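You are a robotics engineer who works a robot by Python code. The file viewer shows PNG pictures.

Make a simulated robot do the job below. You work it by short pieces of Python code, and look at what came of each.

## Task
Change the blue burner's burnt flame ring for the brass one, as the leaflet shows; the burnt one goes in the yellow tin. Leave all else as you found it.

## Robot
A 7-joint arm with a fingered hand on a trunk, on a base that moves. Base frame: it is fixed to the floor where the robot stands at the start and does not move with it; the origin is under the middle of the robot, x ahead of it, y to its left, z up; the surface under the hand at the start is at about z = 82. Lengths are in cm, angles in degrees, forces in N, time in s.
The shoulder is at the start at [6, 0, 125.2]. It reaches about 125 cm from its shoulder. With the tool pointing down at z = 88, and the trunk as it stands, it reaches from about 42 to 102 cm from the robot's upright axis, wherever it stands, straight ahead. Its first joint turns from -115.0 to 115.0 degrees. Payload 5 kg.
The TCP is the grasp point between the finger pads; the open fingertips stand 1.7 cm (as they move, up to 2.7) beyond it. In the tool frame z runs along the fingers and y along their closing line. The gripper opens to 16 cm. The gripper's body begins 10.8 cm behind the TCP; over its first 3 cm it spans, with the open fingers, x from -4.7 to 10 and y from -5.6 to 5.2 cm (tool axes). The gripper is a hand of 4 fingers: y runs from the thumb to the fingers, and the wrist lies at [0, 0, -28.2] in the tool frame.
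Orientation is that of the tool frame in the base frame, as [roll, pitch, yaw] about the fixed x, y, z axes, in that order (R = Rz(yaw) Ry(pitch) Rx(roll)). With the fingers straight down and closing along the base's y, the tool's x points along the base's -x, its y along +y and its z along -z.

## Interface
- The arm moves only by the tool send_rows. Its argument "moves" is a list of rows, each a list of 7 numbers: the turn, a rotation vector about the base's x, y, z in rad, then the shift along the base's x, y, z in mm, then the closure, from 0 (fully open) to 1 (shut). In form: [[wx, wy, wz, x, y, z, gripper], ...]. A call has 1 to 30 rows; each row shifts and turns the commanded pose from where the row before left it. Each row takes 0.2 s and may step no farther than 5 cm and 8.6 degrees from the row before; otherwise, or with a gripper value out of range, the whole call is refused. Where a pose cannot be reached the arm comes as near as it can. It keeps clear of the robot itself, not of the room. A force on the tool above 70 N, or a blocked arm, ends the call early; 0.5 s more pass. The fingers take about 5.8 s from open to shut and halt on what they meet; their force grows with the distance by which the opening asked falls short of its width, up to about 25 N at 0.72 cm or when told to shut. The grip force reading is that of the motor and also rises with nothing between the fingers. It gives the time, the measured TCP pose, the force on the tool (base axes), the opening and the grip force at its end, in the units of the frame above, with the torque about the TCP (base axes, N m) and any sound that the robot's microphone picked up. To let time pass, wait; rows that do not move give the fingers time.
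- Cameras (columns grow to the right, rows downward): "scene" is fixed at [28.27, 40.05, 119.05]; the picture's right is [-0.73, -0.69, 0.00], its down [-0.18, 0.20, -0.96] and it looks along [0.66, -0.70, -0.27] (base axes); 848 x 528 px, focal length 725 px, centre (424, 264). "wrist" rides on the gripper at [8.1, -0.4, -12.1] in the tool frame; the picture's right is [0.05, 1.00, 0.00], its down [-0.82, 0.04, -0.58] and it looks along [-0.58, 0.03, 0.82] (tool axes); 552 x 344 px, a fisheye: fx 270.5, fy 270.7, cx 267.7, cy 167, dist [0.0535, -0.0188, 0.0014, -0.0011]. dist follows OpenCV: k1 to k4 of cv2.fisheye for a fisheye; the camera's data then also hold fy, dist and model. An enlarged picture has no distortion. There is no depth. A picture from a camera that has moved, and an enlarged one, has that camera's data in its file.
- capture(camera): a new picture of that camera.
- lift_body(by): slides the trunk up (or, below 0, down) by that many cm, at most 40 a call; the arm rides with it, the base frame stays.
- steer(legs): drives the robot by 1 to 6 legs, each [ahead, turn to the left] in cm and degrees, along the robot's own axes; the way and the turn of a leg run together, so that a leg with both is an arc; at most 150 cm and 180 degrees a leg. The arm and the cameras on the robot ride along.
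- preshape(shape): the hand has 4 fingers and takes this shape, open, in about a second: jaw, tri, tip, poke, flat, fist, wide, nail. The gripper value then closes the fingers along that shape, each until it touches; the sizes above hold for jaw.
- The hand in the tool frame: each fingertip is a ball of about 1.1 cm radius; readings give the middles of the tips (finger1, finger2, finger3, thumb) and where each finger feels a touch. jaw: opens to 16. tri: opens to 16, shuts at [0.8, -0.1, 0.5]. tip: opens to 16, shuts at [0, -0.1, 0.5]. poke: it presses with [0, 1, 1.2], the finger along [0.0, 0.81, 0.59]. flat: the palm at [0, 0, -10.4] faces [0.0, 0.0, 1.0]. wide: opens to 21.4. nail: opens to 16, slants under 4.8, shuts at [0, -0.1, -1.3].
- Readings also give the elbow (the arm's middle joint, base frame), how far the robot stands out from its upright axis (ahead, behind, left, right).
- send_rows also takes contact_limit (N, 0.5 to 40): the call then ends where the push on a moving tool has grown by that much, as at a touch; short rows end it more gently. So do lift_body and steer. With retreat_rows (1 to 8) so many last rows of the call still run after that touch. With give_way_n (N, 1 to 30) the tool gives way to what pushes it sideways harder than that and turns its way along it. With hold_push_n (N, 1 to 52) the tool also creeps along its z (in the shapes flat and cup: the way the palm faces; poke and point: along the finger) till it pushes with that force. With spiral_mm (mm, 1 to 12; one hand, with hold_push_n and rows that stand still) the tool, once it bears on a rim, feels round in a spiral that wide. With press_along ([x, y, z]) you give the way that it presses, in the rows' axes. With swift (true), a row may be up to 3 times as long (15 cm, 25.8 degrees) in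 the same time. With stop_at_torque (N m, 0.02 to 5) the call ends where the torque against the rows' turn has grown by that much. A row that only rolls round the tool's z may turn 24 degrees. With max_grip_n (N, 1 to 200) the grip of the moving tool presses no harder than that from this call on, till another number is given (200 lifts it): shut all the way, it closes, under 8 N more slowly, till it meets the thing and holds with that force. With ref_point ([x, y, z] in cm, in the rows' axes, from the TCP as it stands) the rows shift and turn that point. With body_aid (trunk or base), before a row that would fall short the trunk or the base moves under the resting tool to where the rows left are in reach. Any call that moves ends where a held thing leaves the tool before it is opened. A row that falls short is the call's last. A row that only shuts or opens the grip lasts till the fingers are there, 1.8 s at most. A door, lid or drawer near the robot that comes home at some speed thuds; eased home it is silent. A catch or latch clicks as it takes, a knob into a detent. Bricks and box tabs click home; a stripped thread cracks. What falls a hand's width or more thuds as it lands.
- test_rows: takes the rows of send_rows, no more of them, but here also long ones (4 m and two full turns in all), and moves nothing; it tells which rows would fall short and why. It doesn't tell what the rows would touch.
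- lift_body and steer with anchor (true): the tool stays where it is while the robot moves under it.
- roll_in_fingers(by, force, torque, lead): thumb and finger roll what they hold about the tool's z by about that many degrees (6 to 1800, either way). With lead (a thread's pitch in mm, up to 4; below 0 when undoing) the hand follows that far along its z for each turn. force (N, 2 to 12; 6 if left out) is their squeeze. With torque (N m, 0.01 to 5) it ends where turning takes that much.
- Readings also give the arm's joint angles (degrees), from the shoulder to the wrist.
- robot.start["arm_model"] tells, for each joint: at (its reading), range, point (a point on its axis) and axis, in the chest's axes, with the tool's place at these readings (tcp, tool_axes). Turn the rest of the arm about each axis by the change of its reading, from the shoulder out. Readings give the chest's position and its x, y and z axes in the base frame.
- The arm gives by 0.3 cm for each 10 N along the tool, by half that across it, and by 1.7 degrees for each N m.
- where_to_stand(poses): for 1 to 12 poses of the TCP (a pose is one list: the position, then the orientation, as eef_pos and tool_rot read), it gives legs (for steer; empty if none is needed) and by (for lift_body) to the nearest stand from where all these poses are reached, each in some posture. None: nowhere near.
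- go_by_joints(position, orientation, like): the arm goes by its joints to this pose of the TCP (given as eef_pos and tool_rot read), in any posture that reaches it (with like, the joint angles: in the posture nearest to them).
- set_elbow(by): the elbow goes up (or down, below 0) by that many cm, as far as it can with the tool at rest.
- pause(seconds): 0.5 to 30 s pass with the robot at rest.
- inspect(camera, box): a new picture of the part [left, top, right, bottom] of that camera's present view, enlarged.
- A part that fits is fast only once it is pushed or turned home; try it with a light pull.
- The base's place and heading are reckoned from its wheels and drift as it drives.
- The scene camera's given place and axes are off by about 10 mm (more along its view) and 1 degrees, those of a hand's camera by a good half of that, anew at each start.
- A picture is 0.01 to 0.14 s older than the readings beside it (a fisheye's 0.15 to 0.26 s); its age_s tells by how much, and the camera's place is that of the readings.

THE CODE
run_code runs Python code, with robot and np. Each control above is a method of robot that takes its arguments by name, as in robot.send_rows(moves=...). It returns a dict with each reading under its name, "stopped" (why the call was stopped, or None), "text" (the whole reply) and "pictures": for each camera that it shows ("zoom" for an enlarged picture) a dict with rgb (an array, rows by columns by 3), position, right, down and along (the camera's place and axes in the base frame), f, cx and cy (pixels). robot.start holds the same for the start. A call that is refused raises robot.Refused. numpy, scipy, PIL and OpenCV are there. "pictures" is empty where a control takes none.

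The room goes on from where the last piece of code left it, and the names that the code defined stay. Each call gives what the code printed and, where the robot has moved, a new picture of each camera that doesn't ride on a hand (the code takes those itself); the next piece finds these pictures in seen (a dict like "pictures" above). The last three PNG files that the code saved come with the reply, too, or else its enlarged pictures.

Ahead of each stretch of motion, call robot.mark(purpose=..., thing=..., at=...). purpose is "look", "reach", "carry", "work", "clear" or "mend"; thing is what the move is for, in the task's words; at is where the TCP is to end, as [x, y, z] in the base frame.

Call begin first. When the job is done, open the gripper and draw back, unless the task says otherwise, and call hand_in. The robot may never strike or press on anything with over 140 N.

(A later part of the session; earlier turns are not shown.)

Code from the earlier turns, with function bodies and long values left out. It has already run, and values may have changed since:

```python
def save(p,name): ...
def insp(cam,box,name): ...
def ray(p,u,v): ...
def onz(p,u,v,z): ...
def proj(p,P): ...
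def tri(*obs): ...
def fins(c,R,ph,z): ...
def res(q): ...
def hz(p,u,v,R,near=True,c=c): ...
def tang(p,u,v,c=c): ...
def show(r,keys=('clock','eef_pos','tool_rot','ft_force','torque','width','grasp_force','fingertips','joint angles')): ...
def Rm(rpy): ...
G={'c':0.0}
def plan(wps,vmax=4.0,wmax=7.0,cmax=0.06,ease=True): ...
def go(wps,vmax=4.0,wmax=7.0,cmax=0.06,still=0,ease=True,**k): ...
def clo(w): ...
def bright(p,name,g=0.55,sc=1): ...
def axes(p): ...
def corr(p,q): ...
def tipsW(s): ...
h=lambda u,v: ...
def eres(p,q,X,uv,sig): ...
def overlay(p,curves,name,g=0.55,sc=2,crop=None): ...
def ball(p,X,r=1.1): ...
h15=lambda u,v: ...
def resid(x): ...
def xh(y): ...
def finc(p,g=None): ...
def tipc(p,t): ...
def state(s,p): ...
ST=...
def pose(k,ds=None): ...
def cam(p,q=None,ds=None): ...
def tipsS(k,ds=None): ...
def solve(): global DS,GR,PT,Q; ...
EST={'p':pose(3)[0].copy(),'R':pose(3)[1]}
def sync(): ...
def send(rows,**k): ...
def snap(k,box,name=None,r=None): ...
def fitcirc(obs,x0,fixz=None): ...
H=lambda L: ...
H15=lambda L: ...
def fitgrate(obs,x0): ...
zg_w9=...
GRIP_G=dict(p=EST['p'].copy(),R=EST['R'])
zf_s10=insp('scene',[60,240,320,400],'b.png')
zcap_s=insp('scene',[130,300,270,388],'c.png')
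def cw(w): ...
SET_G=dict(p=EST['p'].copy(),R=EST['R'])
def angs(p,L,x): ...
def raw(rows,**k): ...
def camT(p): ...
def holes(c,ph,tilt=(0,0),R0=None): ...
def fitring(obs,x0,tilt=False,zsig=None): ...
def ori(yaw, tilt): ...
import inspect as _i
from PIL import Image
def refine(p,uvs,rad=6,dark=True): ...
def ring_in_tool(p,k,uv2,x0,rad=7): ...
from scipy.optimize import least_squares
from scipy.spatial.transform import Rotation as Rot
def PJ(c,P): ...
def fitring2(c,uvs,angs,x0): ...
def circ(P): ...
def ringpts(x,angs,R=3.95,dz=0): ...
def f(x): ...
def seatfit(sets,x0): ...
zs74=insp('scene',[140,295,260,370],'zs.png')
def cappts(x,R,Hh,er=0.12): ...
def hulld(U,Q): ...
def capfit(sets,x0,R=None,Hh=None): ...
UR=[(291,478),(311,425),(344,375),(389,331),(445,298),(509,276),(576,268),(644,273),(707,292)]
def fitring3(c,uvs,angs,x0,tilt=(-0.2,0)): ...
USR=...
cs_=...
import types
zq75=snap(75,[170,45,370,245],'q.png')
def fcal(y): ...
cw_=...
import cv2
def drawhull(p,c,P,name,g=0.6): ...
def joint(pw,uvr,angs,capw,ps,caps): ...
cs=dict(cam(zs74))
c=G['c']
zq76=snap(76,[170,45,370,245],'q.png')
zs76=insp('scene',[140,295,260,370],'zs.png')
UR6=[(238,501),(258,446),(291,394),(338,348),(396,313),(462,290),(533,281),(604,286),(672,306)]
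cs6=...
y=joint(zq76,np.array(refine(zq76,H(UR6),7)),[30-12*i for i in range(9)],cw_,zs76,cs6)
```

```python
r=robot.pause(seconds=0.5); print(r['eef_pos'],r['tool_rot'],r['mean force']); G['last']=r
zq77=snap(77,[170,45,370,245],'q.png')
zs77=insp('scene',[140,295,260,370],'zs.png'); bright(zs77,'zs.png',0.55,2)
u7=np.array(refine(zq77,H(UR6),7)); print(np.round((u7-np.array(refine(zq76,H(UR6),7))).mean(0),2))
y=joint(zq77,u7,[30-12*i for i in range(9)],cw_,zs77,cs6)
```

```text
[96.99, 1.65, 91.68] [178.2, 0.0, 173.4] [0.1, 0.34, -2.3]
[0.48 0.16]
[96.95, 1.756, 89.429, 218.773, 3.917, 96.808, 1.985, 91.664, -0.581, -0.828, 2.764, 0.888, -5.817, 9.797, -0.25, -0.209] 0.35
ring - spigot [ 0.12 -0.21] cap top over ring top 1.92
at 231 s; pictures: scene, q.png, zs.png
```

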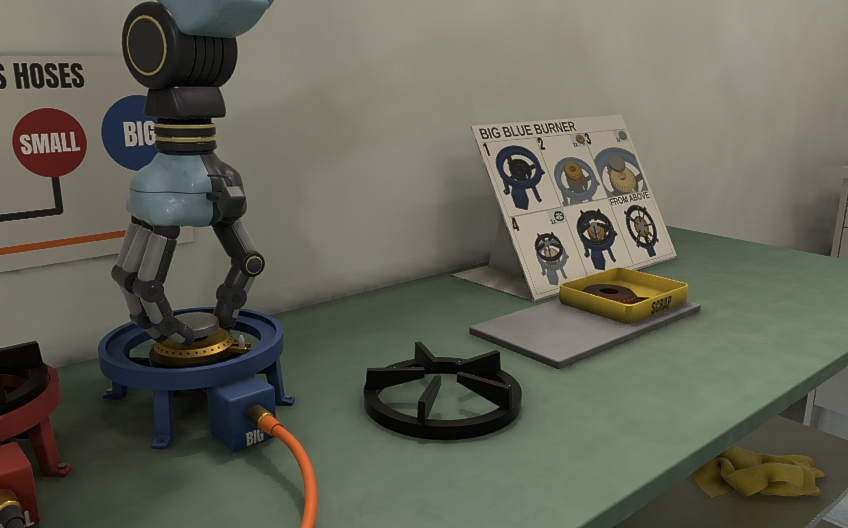

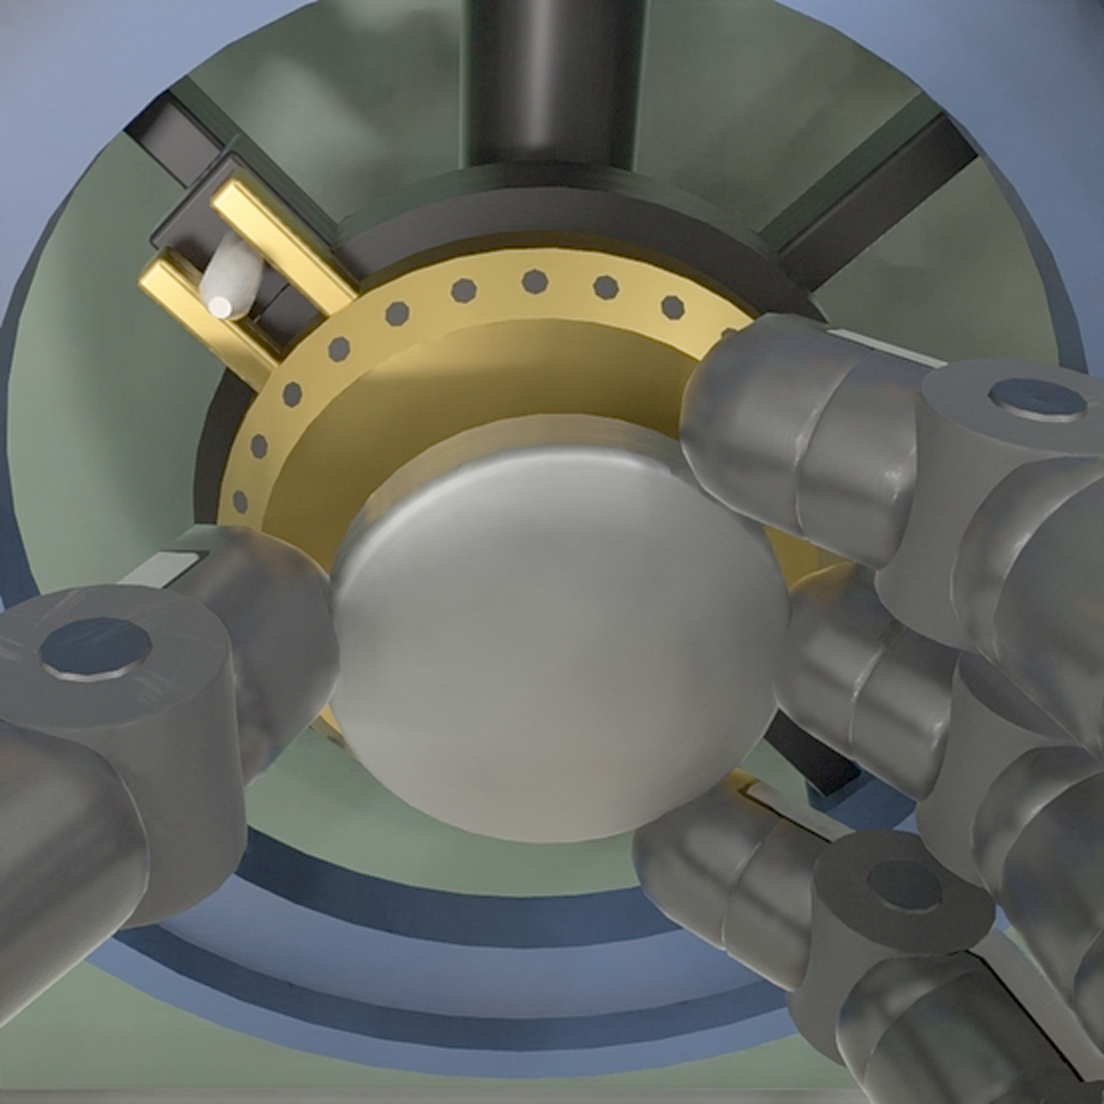

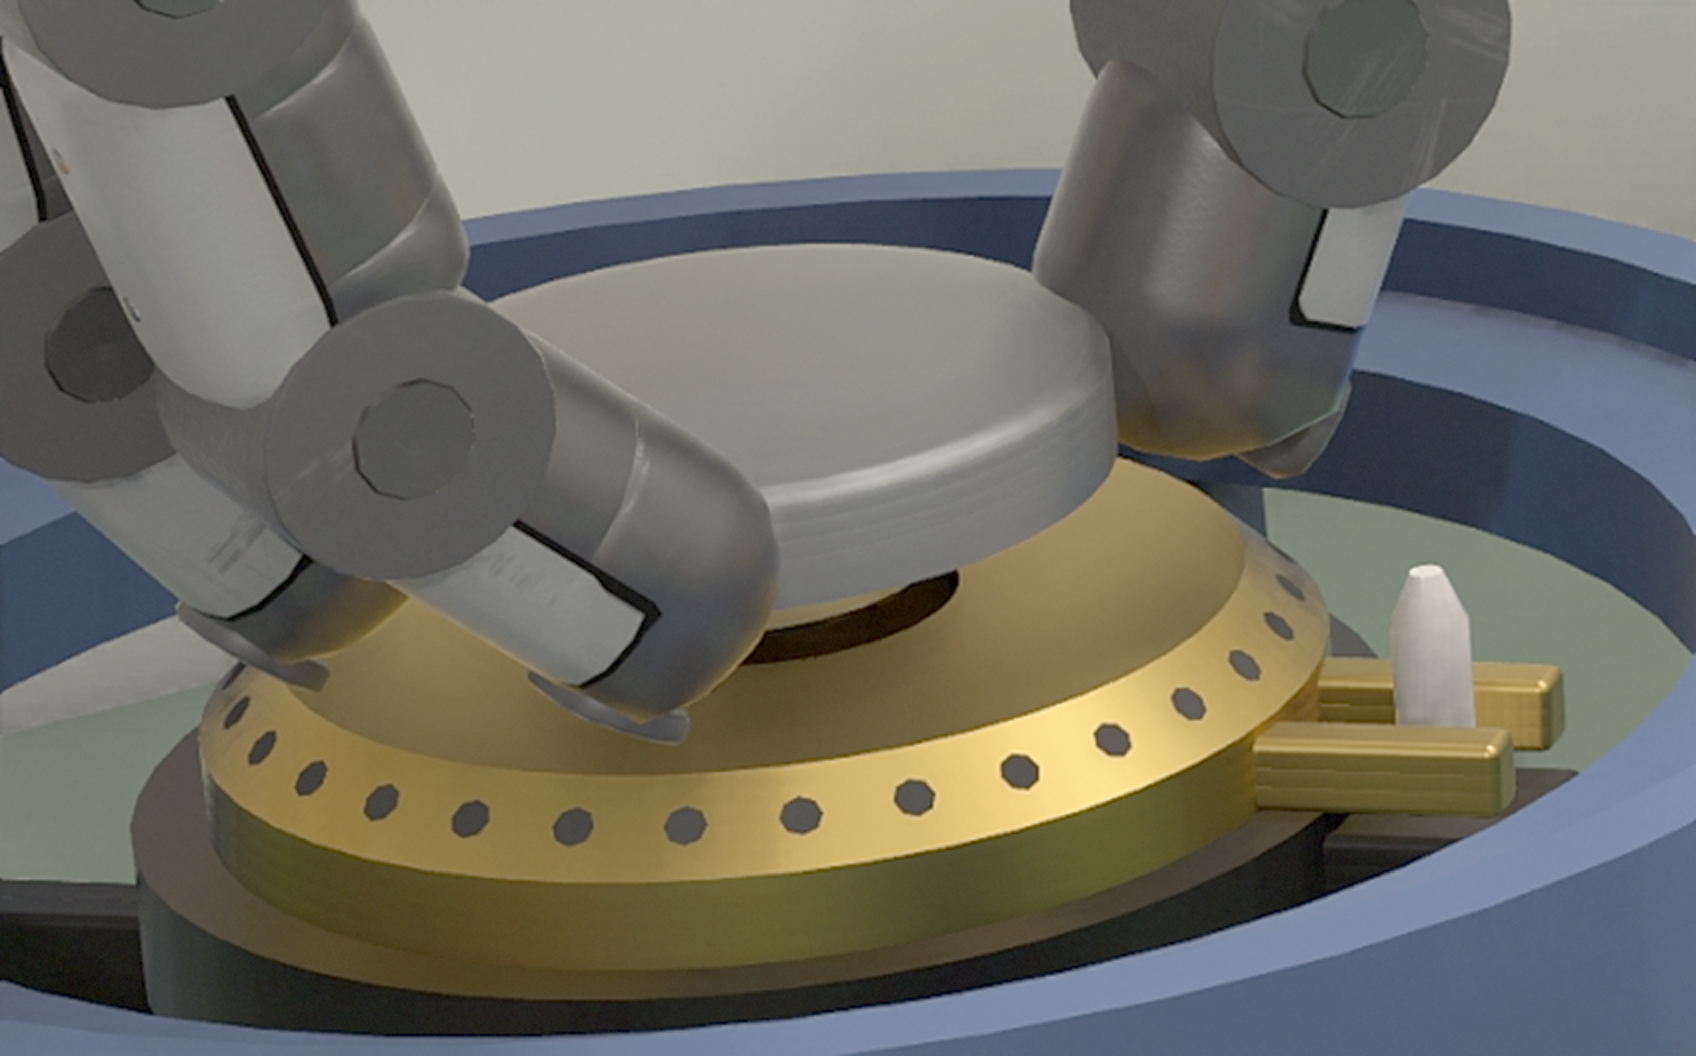

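```python
cw7=[(u-3,v) for u,v in cw_]; cs7=[(u+7,v-1) for u,v in cs6]
y=joint(zq77,u7,[30-12*i for i in range(9)],cw7,zs77,cs7)
c=G['c']
r=send([[0,0,0,0.6,-0.9,-0.6,c],[0,0,0,0.5,-0.7,-0.8,c]]+[[0,0,0,0,0,-1.0,c]]*7,contact_limit=4)
r=robot.pause(seconds=0.5); print(r['eef_pos'],r['tool_rot'],r['mean force'],r['torque'],r['touch']); G['last']=r
zq78=snap(78,[170,45,370,245],'q.png')
zs78=insp('scene',[140,295,260,370],'zs.png'); bright(zs78,'zs.png',0.55,2)
```

```text
[96.956, 1.757, 89.42, 218.767, 3.92, 96.812, 1.943, 91.653, -0.577, -0.744, 2.77, 0.893, -5.478, 9.316, -0.243, -0.208] 0.36
ring - spigot [ 0.12 -0.17] cap top over ring top 1.91
clock: 233.2
eef_pos: [96.99, 1.53, 91.24]
tool_rot: [178.1, 0.0, 173.4]
ft_force: [-0.3, 0.6, -0.5]
torque: [0.03, -0.02, -0.02]
width: 4.17
grasp_force: 11.6
fingertips: [[2.99, 2.47, 0.54], [0.02, 3.81, 0.65], [-3.02, 2.57, 0.46], [-0.01, -3.34, 0.4]]
touch: [-, [-0.22, 3.24, 1.01], [-2.22, 1.88, 0.6], [0.02, -2.42, 0.55]]
joint angles: [9.9, 57.4, 16.9, 79.9, -17.6, 45.1, -71.4]
joints allow a turn about the tool's z of: [290.0, -120.0]
stopped in row 9: the force on the tool changed by as much as was asked; the commanded pose now lies on the row's line, as far along as the tool got
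stopped: stopped in row 9: the force on the tool changed by as much as was asked; the commanded pose now lies on the row's line, as far along as the tool got | aimed [97.01  1.51 90.84] est [96.99  1.53 91.24] 

[96.99, 1.53, 91.24] [178.2, 0.0, 173.4] [0.07, 0.38, -0.73] [-0.01, -0.01, 0.04] [None, [-0.17, 3.25, 0.87], [-2.34, 1.89, 0.67], [-0.01, -2.41, 0.56]]
at 234 s; pictures: scene, q.png, zs.png
```

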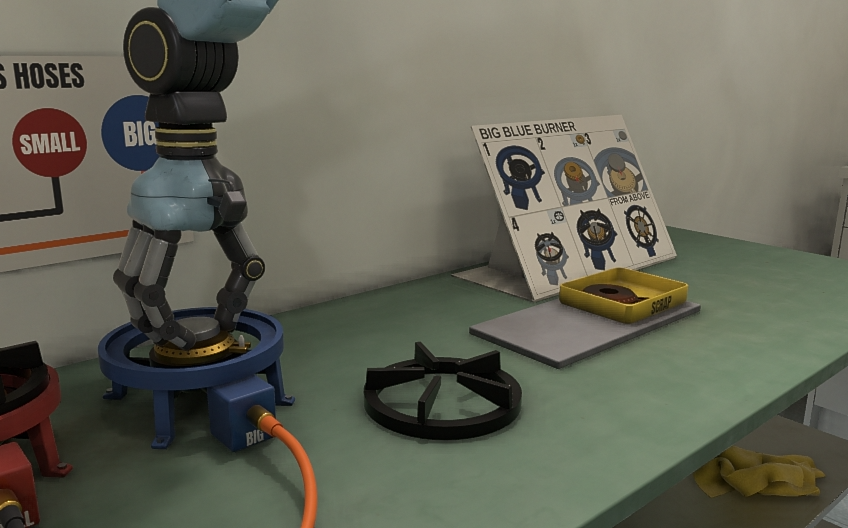

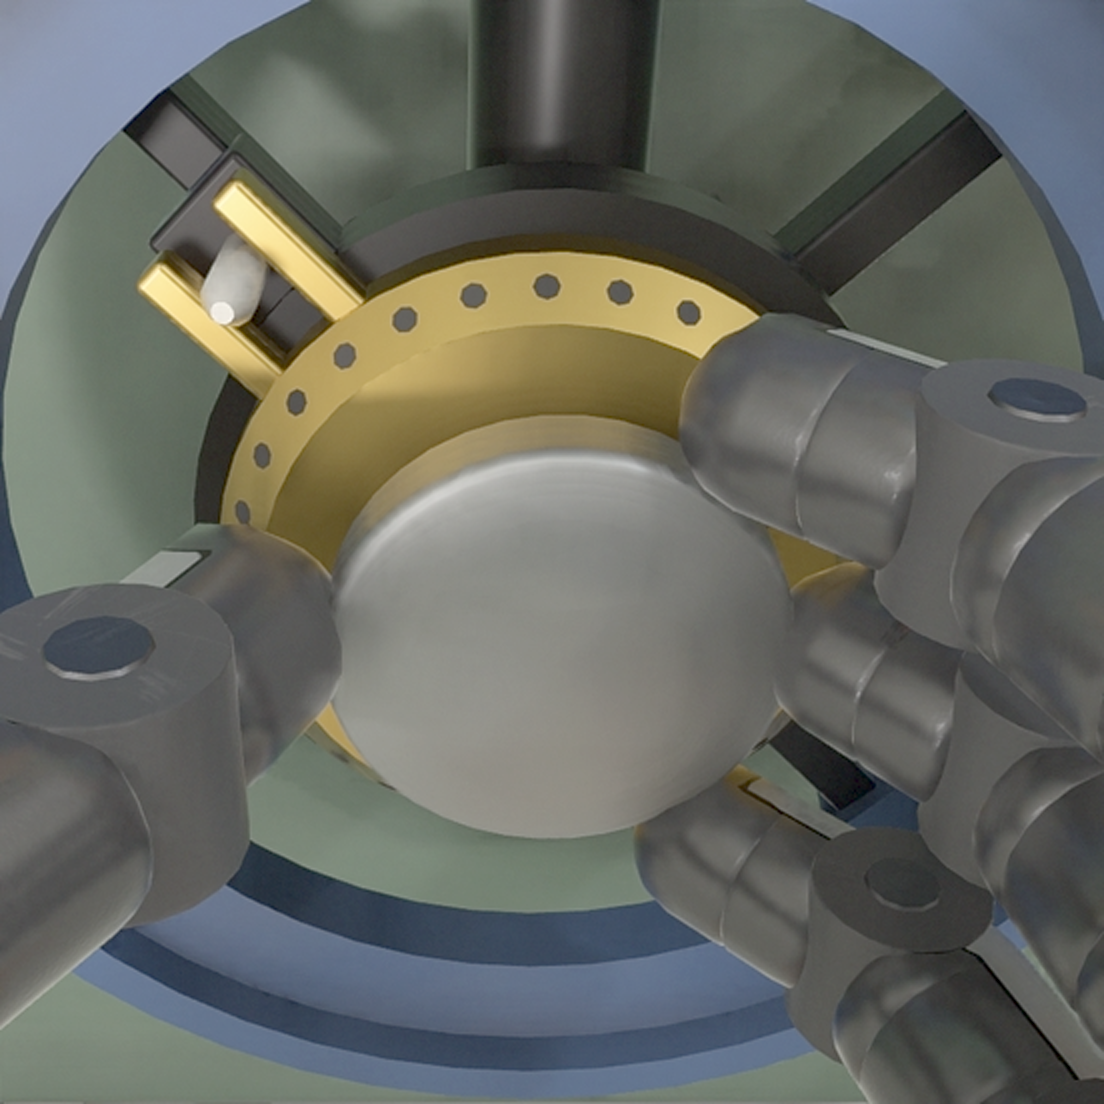

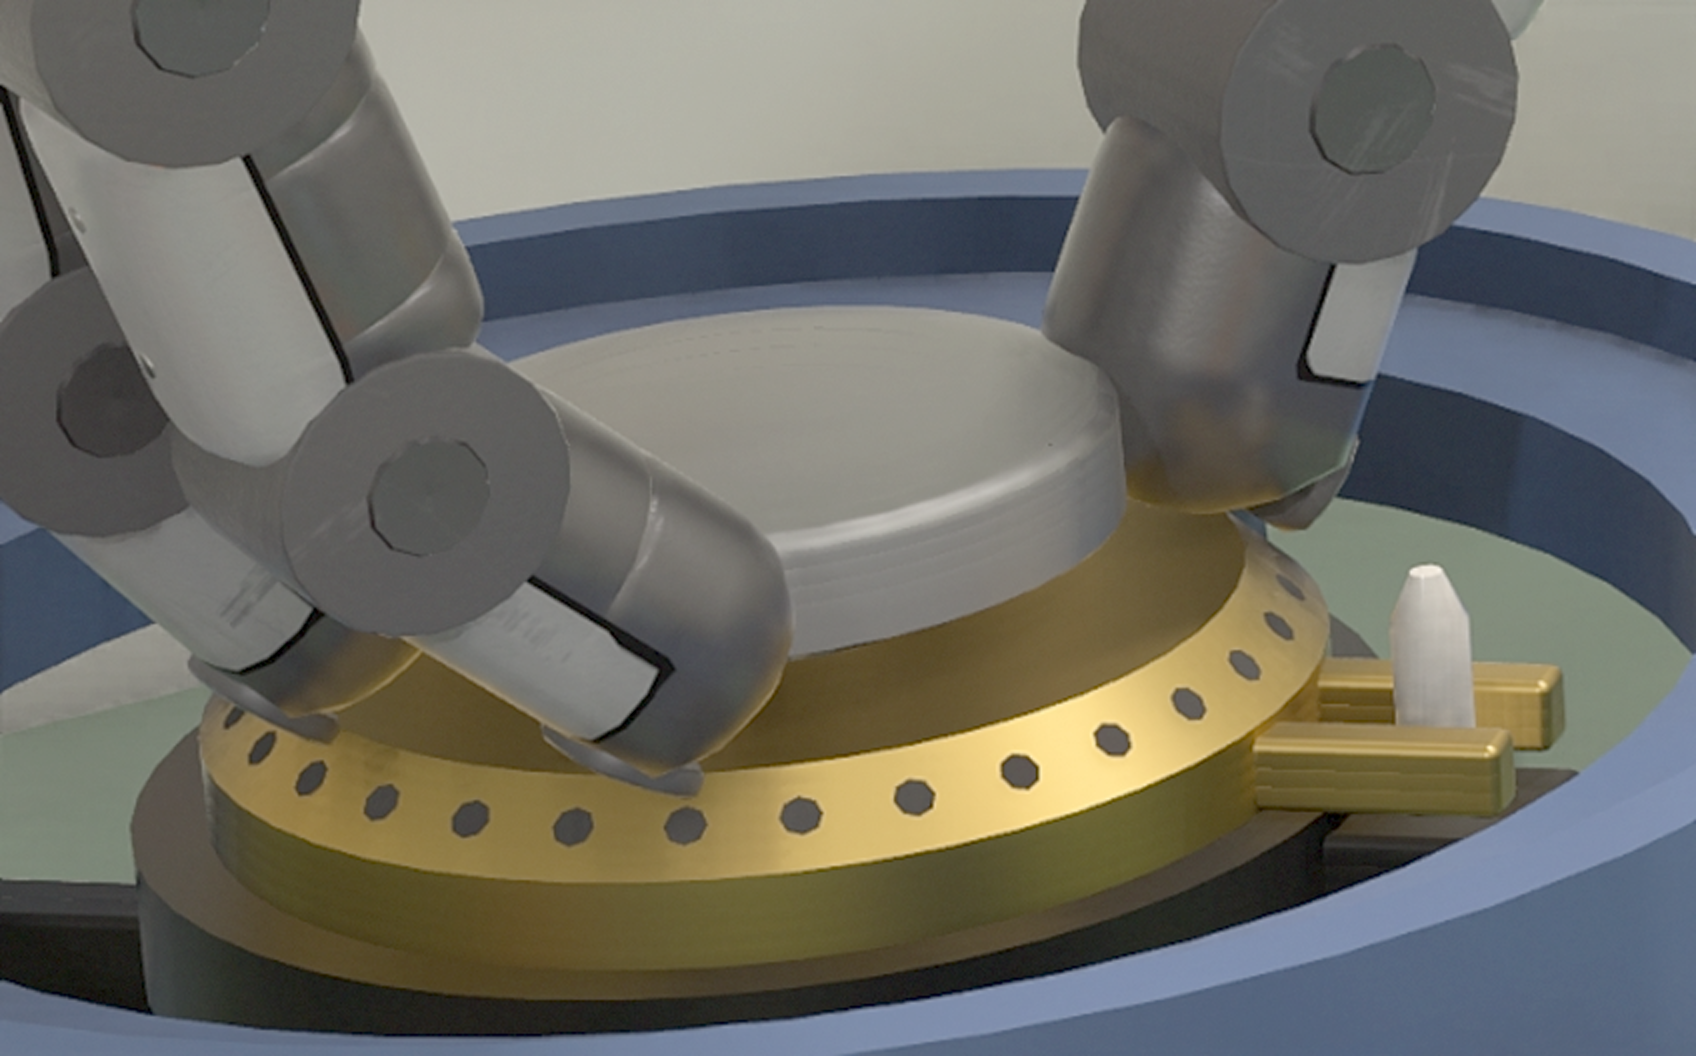

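```python
UR8=[(262,455),(296,402),(344,355),(405,319),(474,295),(547,286),(620,292),(689,312)]
u8=np.array(refine(zq78,H(UR8),7))
cw8=[(333,572),(351,527),(389,478),(444,443),(504,421),(565,414),(630,423),(682,442),(790,585),(779,708),(742,763),(697,798),(638,825),(555,838),(480,828),(420,802),(370,761),(333,704)]
cs8=[(520,359),(610,334),(720,314),(840,305),(940,310),(1040,330),(1095,364),(1117,400),(1126,490),(1114,529),(1064,572),(994,605),(924,628),(855,644),(792,656)]
y=joint(zq78,u8,[18-12*i for i in range(8)],cw8,zs78,cs8)
```

```text
[96.97, 1.716, 89.461, 218.785, 3.922, 96.947, 1.798, 91.159, -0.476, 0.238, 2.772, 0.894, -7.295, 12.577, -0.283, -0.271] 0.42
ring - spigot [ 0.03 -0.07] cap top over ring top 1.38
at 234 s; pictures: none, as the robot has not moved
```

```python
robot.mark(purpose='clear',thing='burner cap',at=[96.99,1.5,91.24])
c=clo(6.9)
r=send([[0,0,0,0,0,0,c],[0,0,0,0,0,0,c],[0,0,0,0,0,0,c]])
zq79=snap(79,[170,45,370,245],'q.png')
zz=insp('scene',[130,300,270,388],'zs.png')
a=(255*(zz['rgb']/255.)**0.6).astype('uint8'); b=(255*(zcap_s['rgb']/255.)**0.6).astype('uint8')
Image.fromarray(np.vstack([a,b,(a//2+b//2)])).save('zs.png')
```

```text
clock: 235.5
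eef_pos: [96.96, 1.51, 91.21]
tool_rot: [178.1, 0.0, 173.3]
ft_force: [0.1, 0.0, 0.1]
mean force: [-0.17, 0.01, 0.05]
torque: [0.01, 0.0, 0.0]
width: 6.86
grasp_force: 0.0
fingertips: [[2.97, 4.35, 0.61], [0.05, 4.63, 0.59], [-3.12, 4.51, 0.55], [-0.05, -4.75, 0.42]]
joint angles: [9.9, 57.4, 16.9, 79.9, -17.6, 45.0, -71.3]
joints allow a turn about the tool's z of: [290.0, -120.0]
stopped: None | aimed [96.99  1.53 91.24] est [96.98  1.52 91.23]
at 236 s; pictures: scene, q.png, zs.png
```

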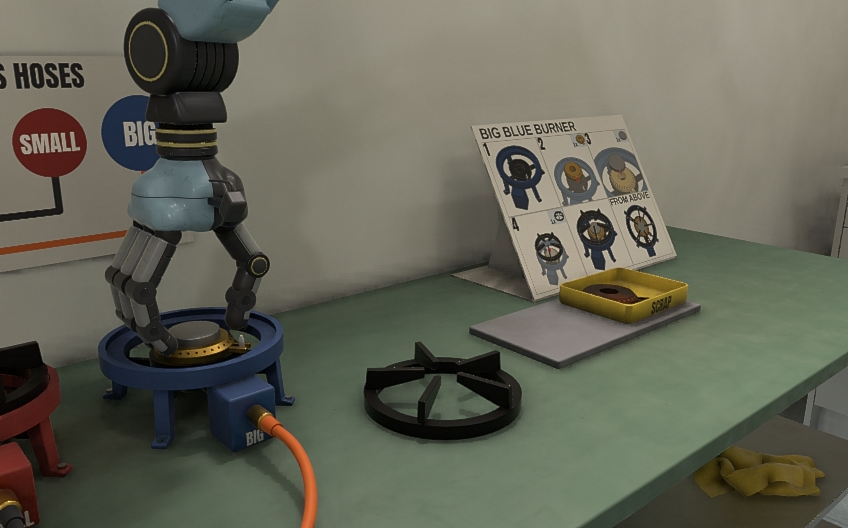

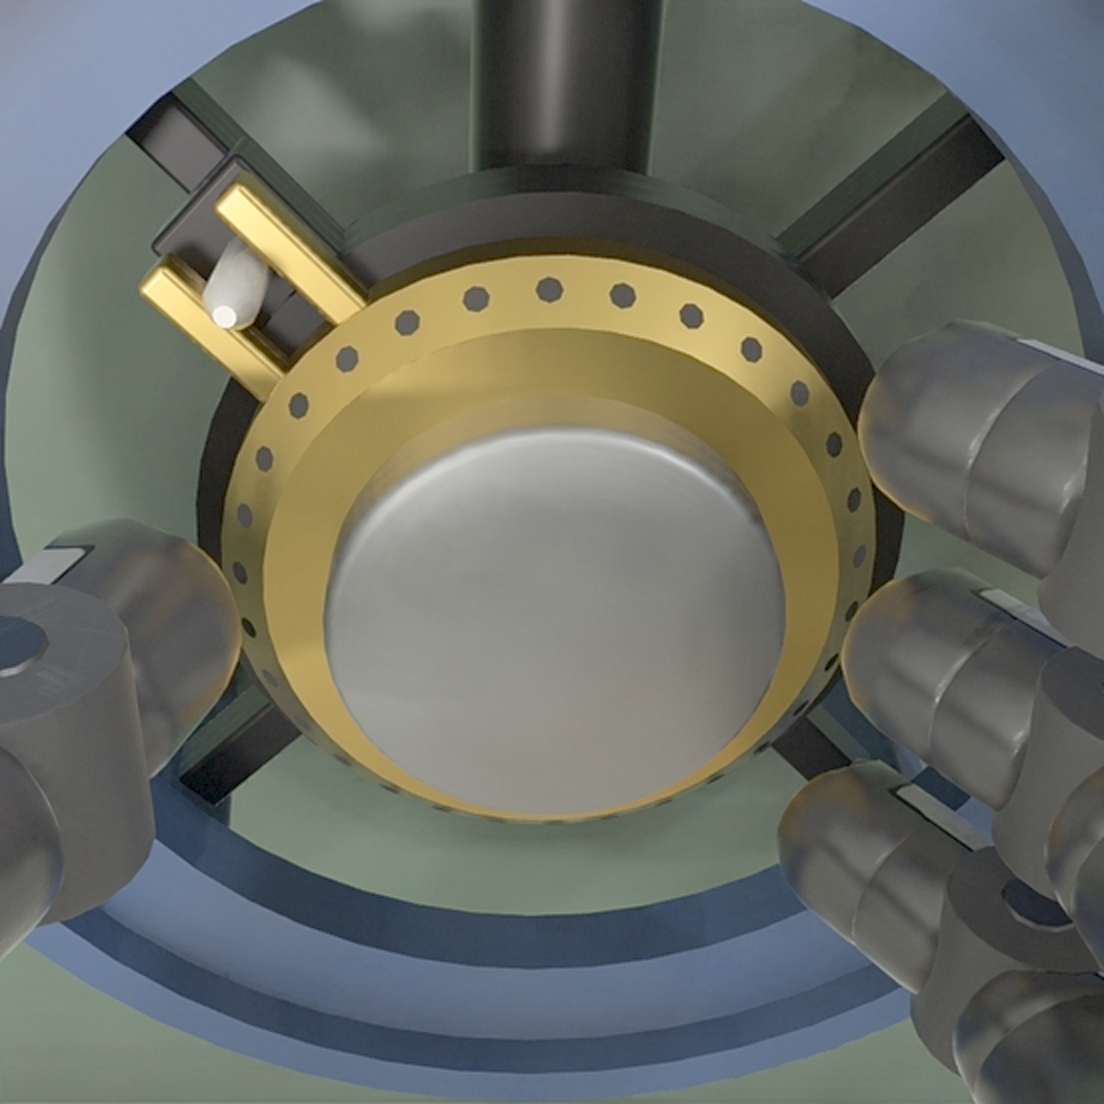

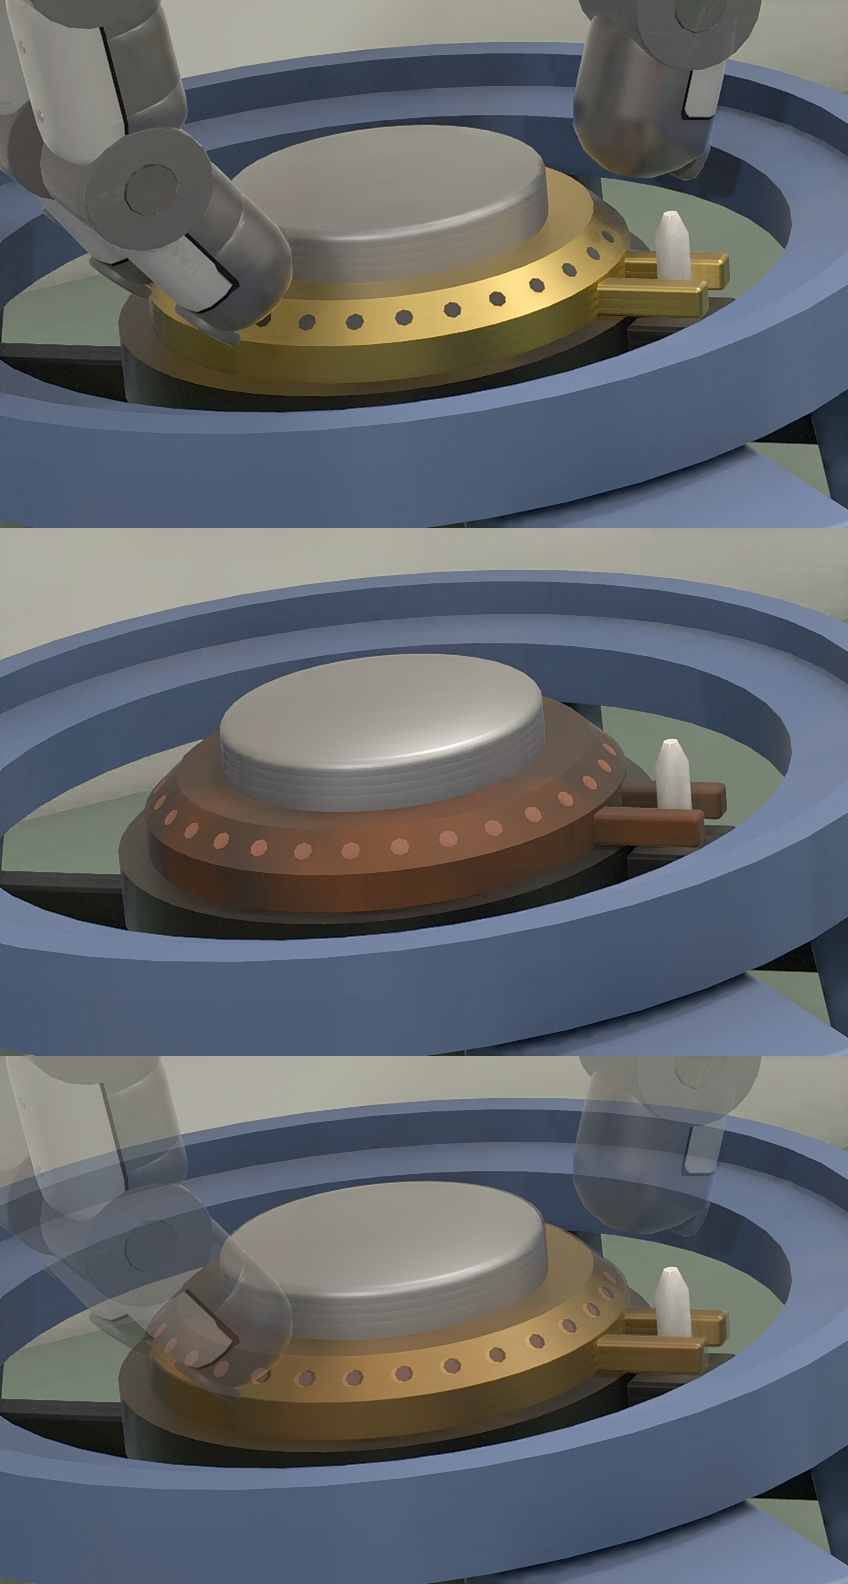

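```python
print(SET_G,GRIP_G); print(GR); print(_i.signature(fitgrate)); print([k for k in ST if k<20]); 
for k in ST:
    if 6<=k<=11: print(k,ST[k]['p'],np.round(ST[k]['R'].as_euler('xyz',degrees=True),1))
bright(zg_w9,'a.png',0.55,2); bright(zf_s10,'b.png',0.6,1)
q=insp('scene',[470,110,690,305],'c.png'); bright(q,'c.png',0.7,2)
import dis; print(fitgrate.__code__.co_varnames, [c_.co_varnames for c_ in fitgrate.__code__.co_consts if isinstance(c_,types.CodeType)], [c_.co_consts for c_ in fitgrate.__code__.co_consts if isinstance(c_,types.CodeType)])
```

```text
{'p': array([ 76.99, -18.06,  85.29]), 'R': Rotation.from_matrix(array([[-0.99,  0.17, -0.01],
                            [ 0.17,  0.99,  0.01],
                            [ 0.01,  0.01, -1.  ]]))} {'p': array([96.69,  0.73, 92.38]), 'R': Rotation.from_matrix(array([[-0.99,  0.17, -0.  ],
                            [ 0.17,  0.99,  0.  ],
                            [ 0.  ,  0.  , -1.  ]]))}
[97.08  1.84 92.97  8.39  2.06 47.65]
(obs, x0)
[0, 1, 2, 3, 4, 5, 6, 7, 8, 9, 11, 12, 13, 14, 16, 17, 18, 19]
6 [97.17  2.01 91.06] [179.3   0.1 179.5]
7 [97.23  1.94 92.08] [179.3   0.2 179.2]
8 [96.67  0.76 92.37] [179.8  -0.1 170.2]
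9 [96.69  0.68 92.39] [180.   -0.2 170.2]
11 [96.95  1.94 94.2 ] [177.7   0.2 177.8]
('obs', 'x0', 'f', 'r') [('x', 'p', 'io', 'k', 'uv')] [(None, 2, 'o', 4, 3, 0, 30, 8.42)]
at 236 s; pictures: a.png, b.png, c.png
```

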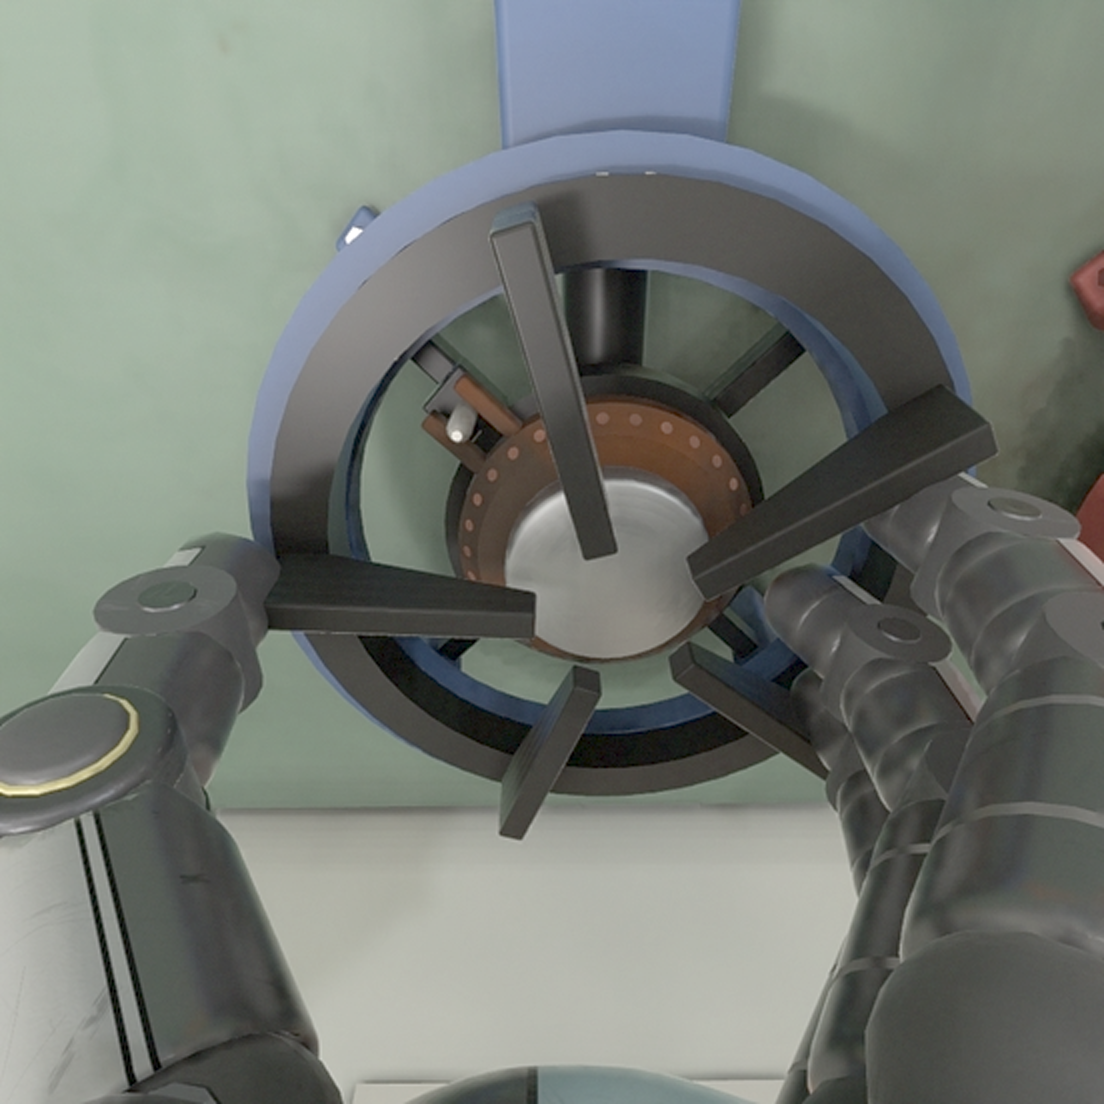

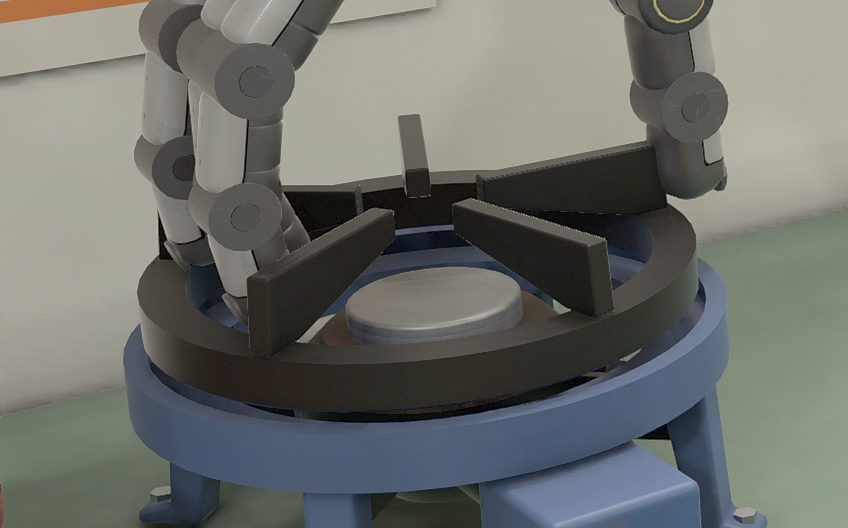

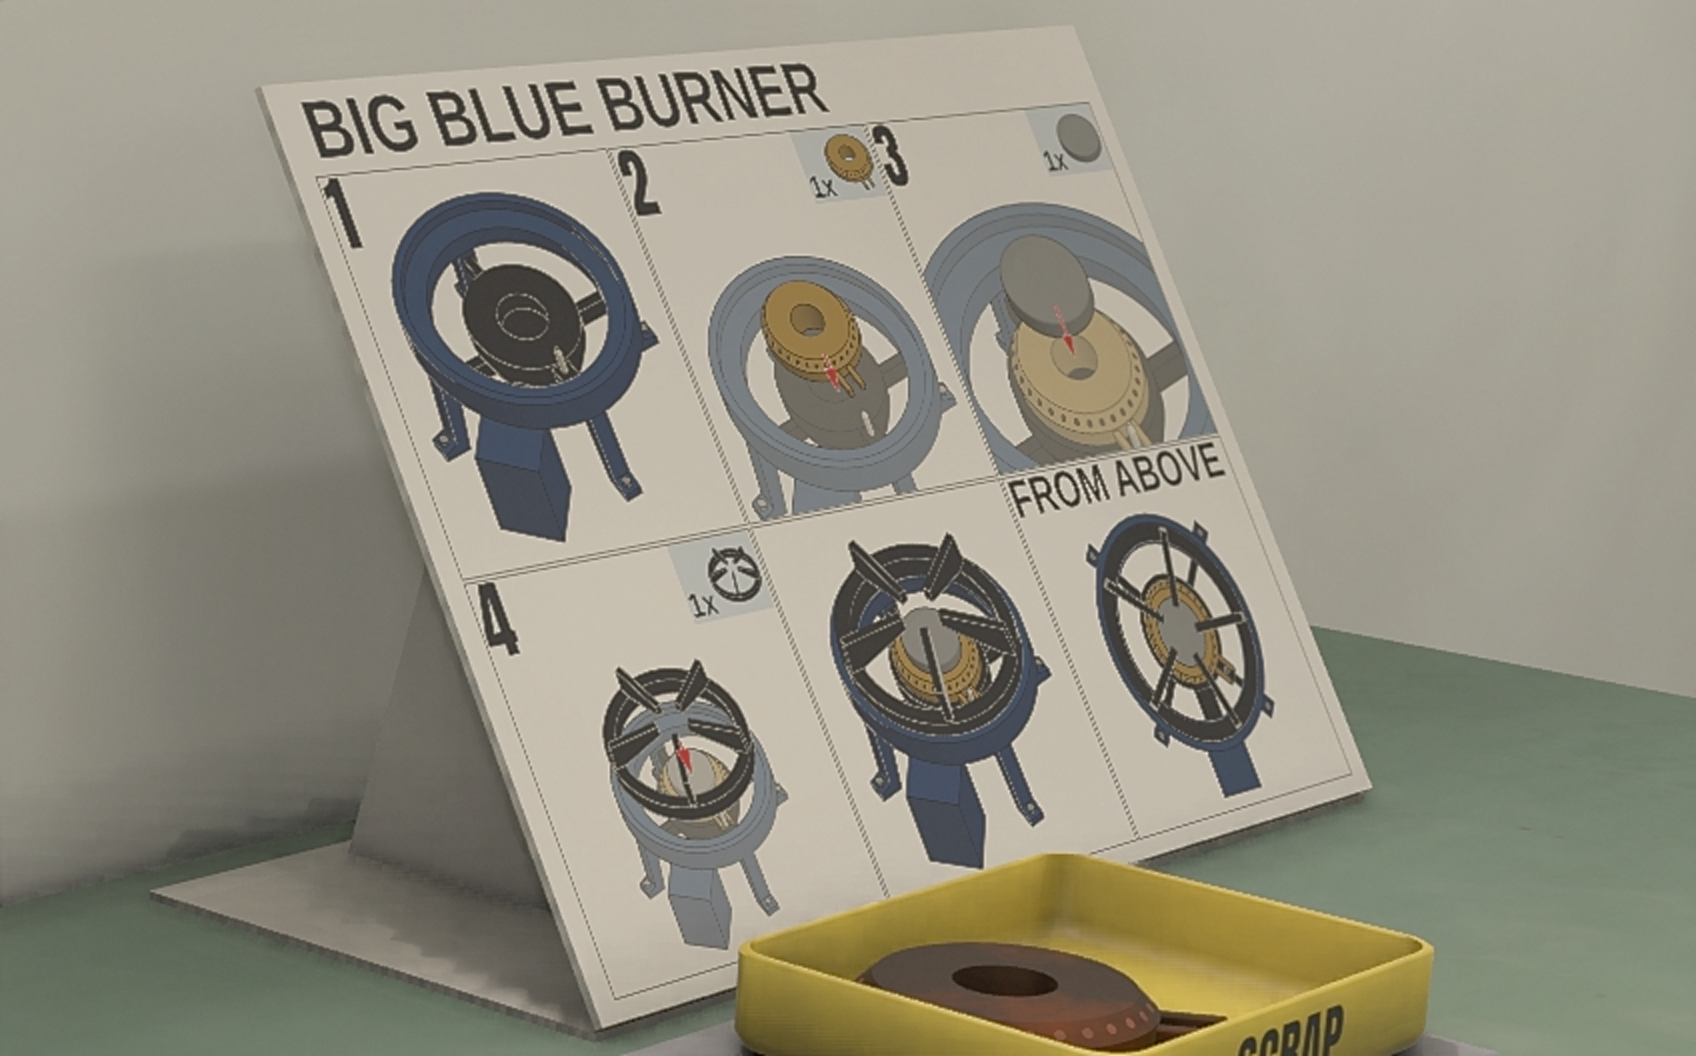

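```python
ql=insp('scene',[590,190,700,270],'c.png')
cl=cam(ql); cqq=cam(q)
def tomap(u,v):
    d=np.array(cqq['along'])+np.array(cqq['right'])*(u-cqq['cx'])/cqq['f']+np.array(cqq['down'])*(v-cqq['cy'])/cqq['f']
    return PJ(cl,np.array(cqq['position'])+100*d)[0]
src=np.float32([tomap(*h(*c_)) for c_ in [(1001,479),(1219,437),(1351,773),(1139,838)]])
M_=cv2.getPerspectiveTransform(src,np.float32([(0,0),(900,0),(900,1000),(0,1000)]))
im=cv2.warpPerspective((255*(ql['rgb']/255.)**0.6).astype('uint8'),M_,(900,1000),flags=cv2.INTER_CUBIC)
Image.fromarray(im).save('c.png')
```

```text
at 236 s; pictures: c.png
```

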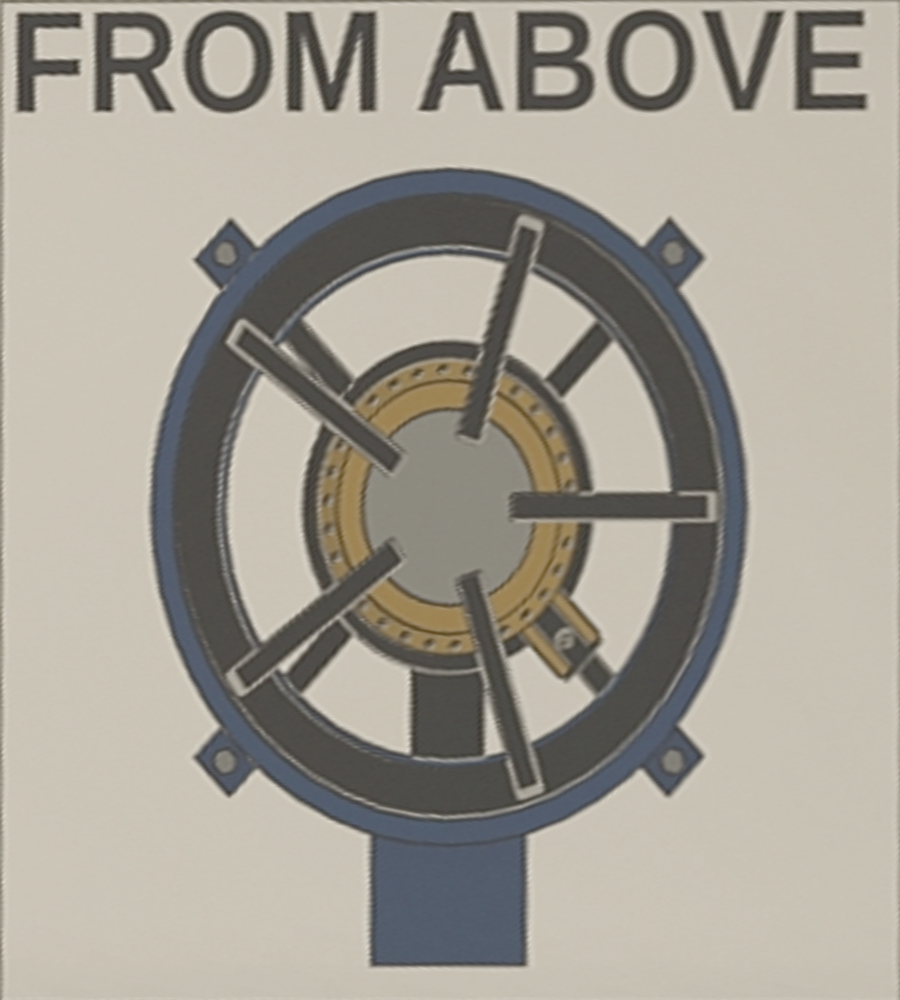

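```python
sync(); p0=np.array(EST['p']); OG=ori(170.3,0)
robot.mark(purpose='reach',thing='pan support',at=[77.0,-18.06,85.4])
wps=[(p0+[0,0,1.8],None,clo(7.8)),([94.5,-1.2,94.2],ori(173,1.2),clo(9.2)),([79,-16,92.0],OG,clo(14.3)),([77.0,-18.06,88.4],OG,0.0)]
r=go(wps,vmax=2.6,cmax=0.037,still=2)
zq80=snap(80,[90,0,450,300],'q.png'); bright(zq80,'q.png',0.5,2)
zs80=insp('scene',[340,300,560,445],'zs.png'); bright(zs80,'zs.png',0.55,1)
```

```text
clock: 239.8
eef_pos: [76.87, -18.11, 88.28]
tool_rot: [-180.0, -0.3, 170.6]
ft_force: [-0.2, 0.5, -0.2]
mean force: [-0.11, -0.3, 0.41]
torque: [-0.01, 0.01, -0.03]
width: 15.91
grasp_force: 0.0
fingertips: [[3.05, 9.16, 0.59], [0.1, 9.13, 0.66], [-2.97, 9.0, 0.56], [-0.06, -8.99, 0.54]]
joint angles: [27.0, 46.8, 12.6, 109.8, -21.8, 25.9, -79.0]
joints allow a turn about the tool's z of: [320.0, -130.0]
stopped: None | aimed [ 77.   -18.06  88.4 ] est [ 76.96 -18.08  88.36]
at 240 s; pictures: scene, q.png, zs.png
```

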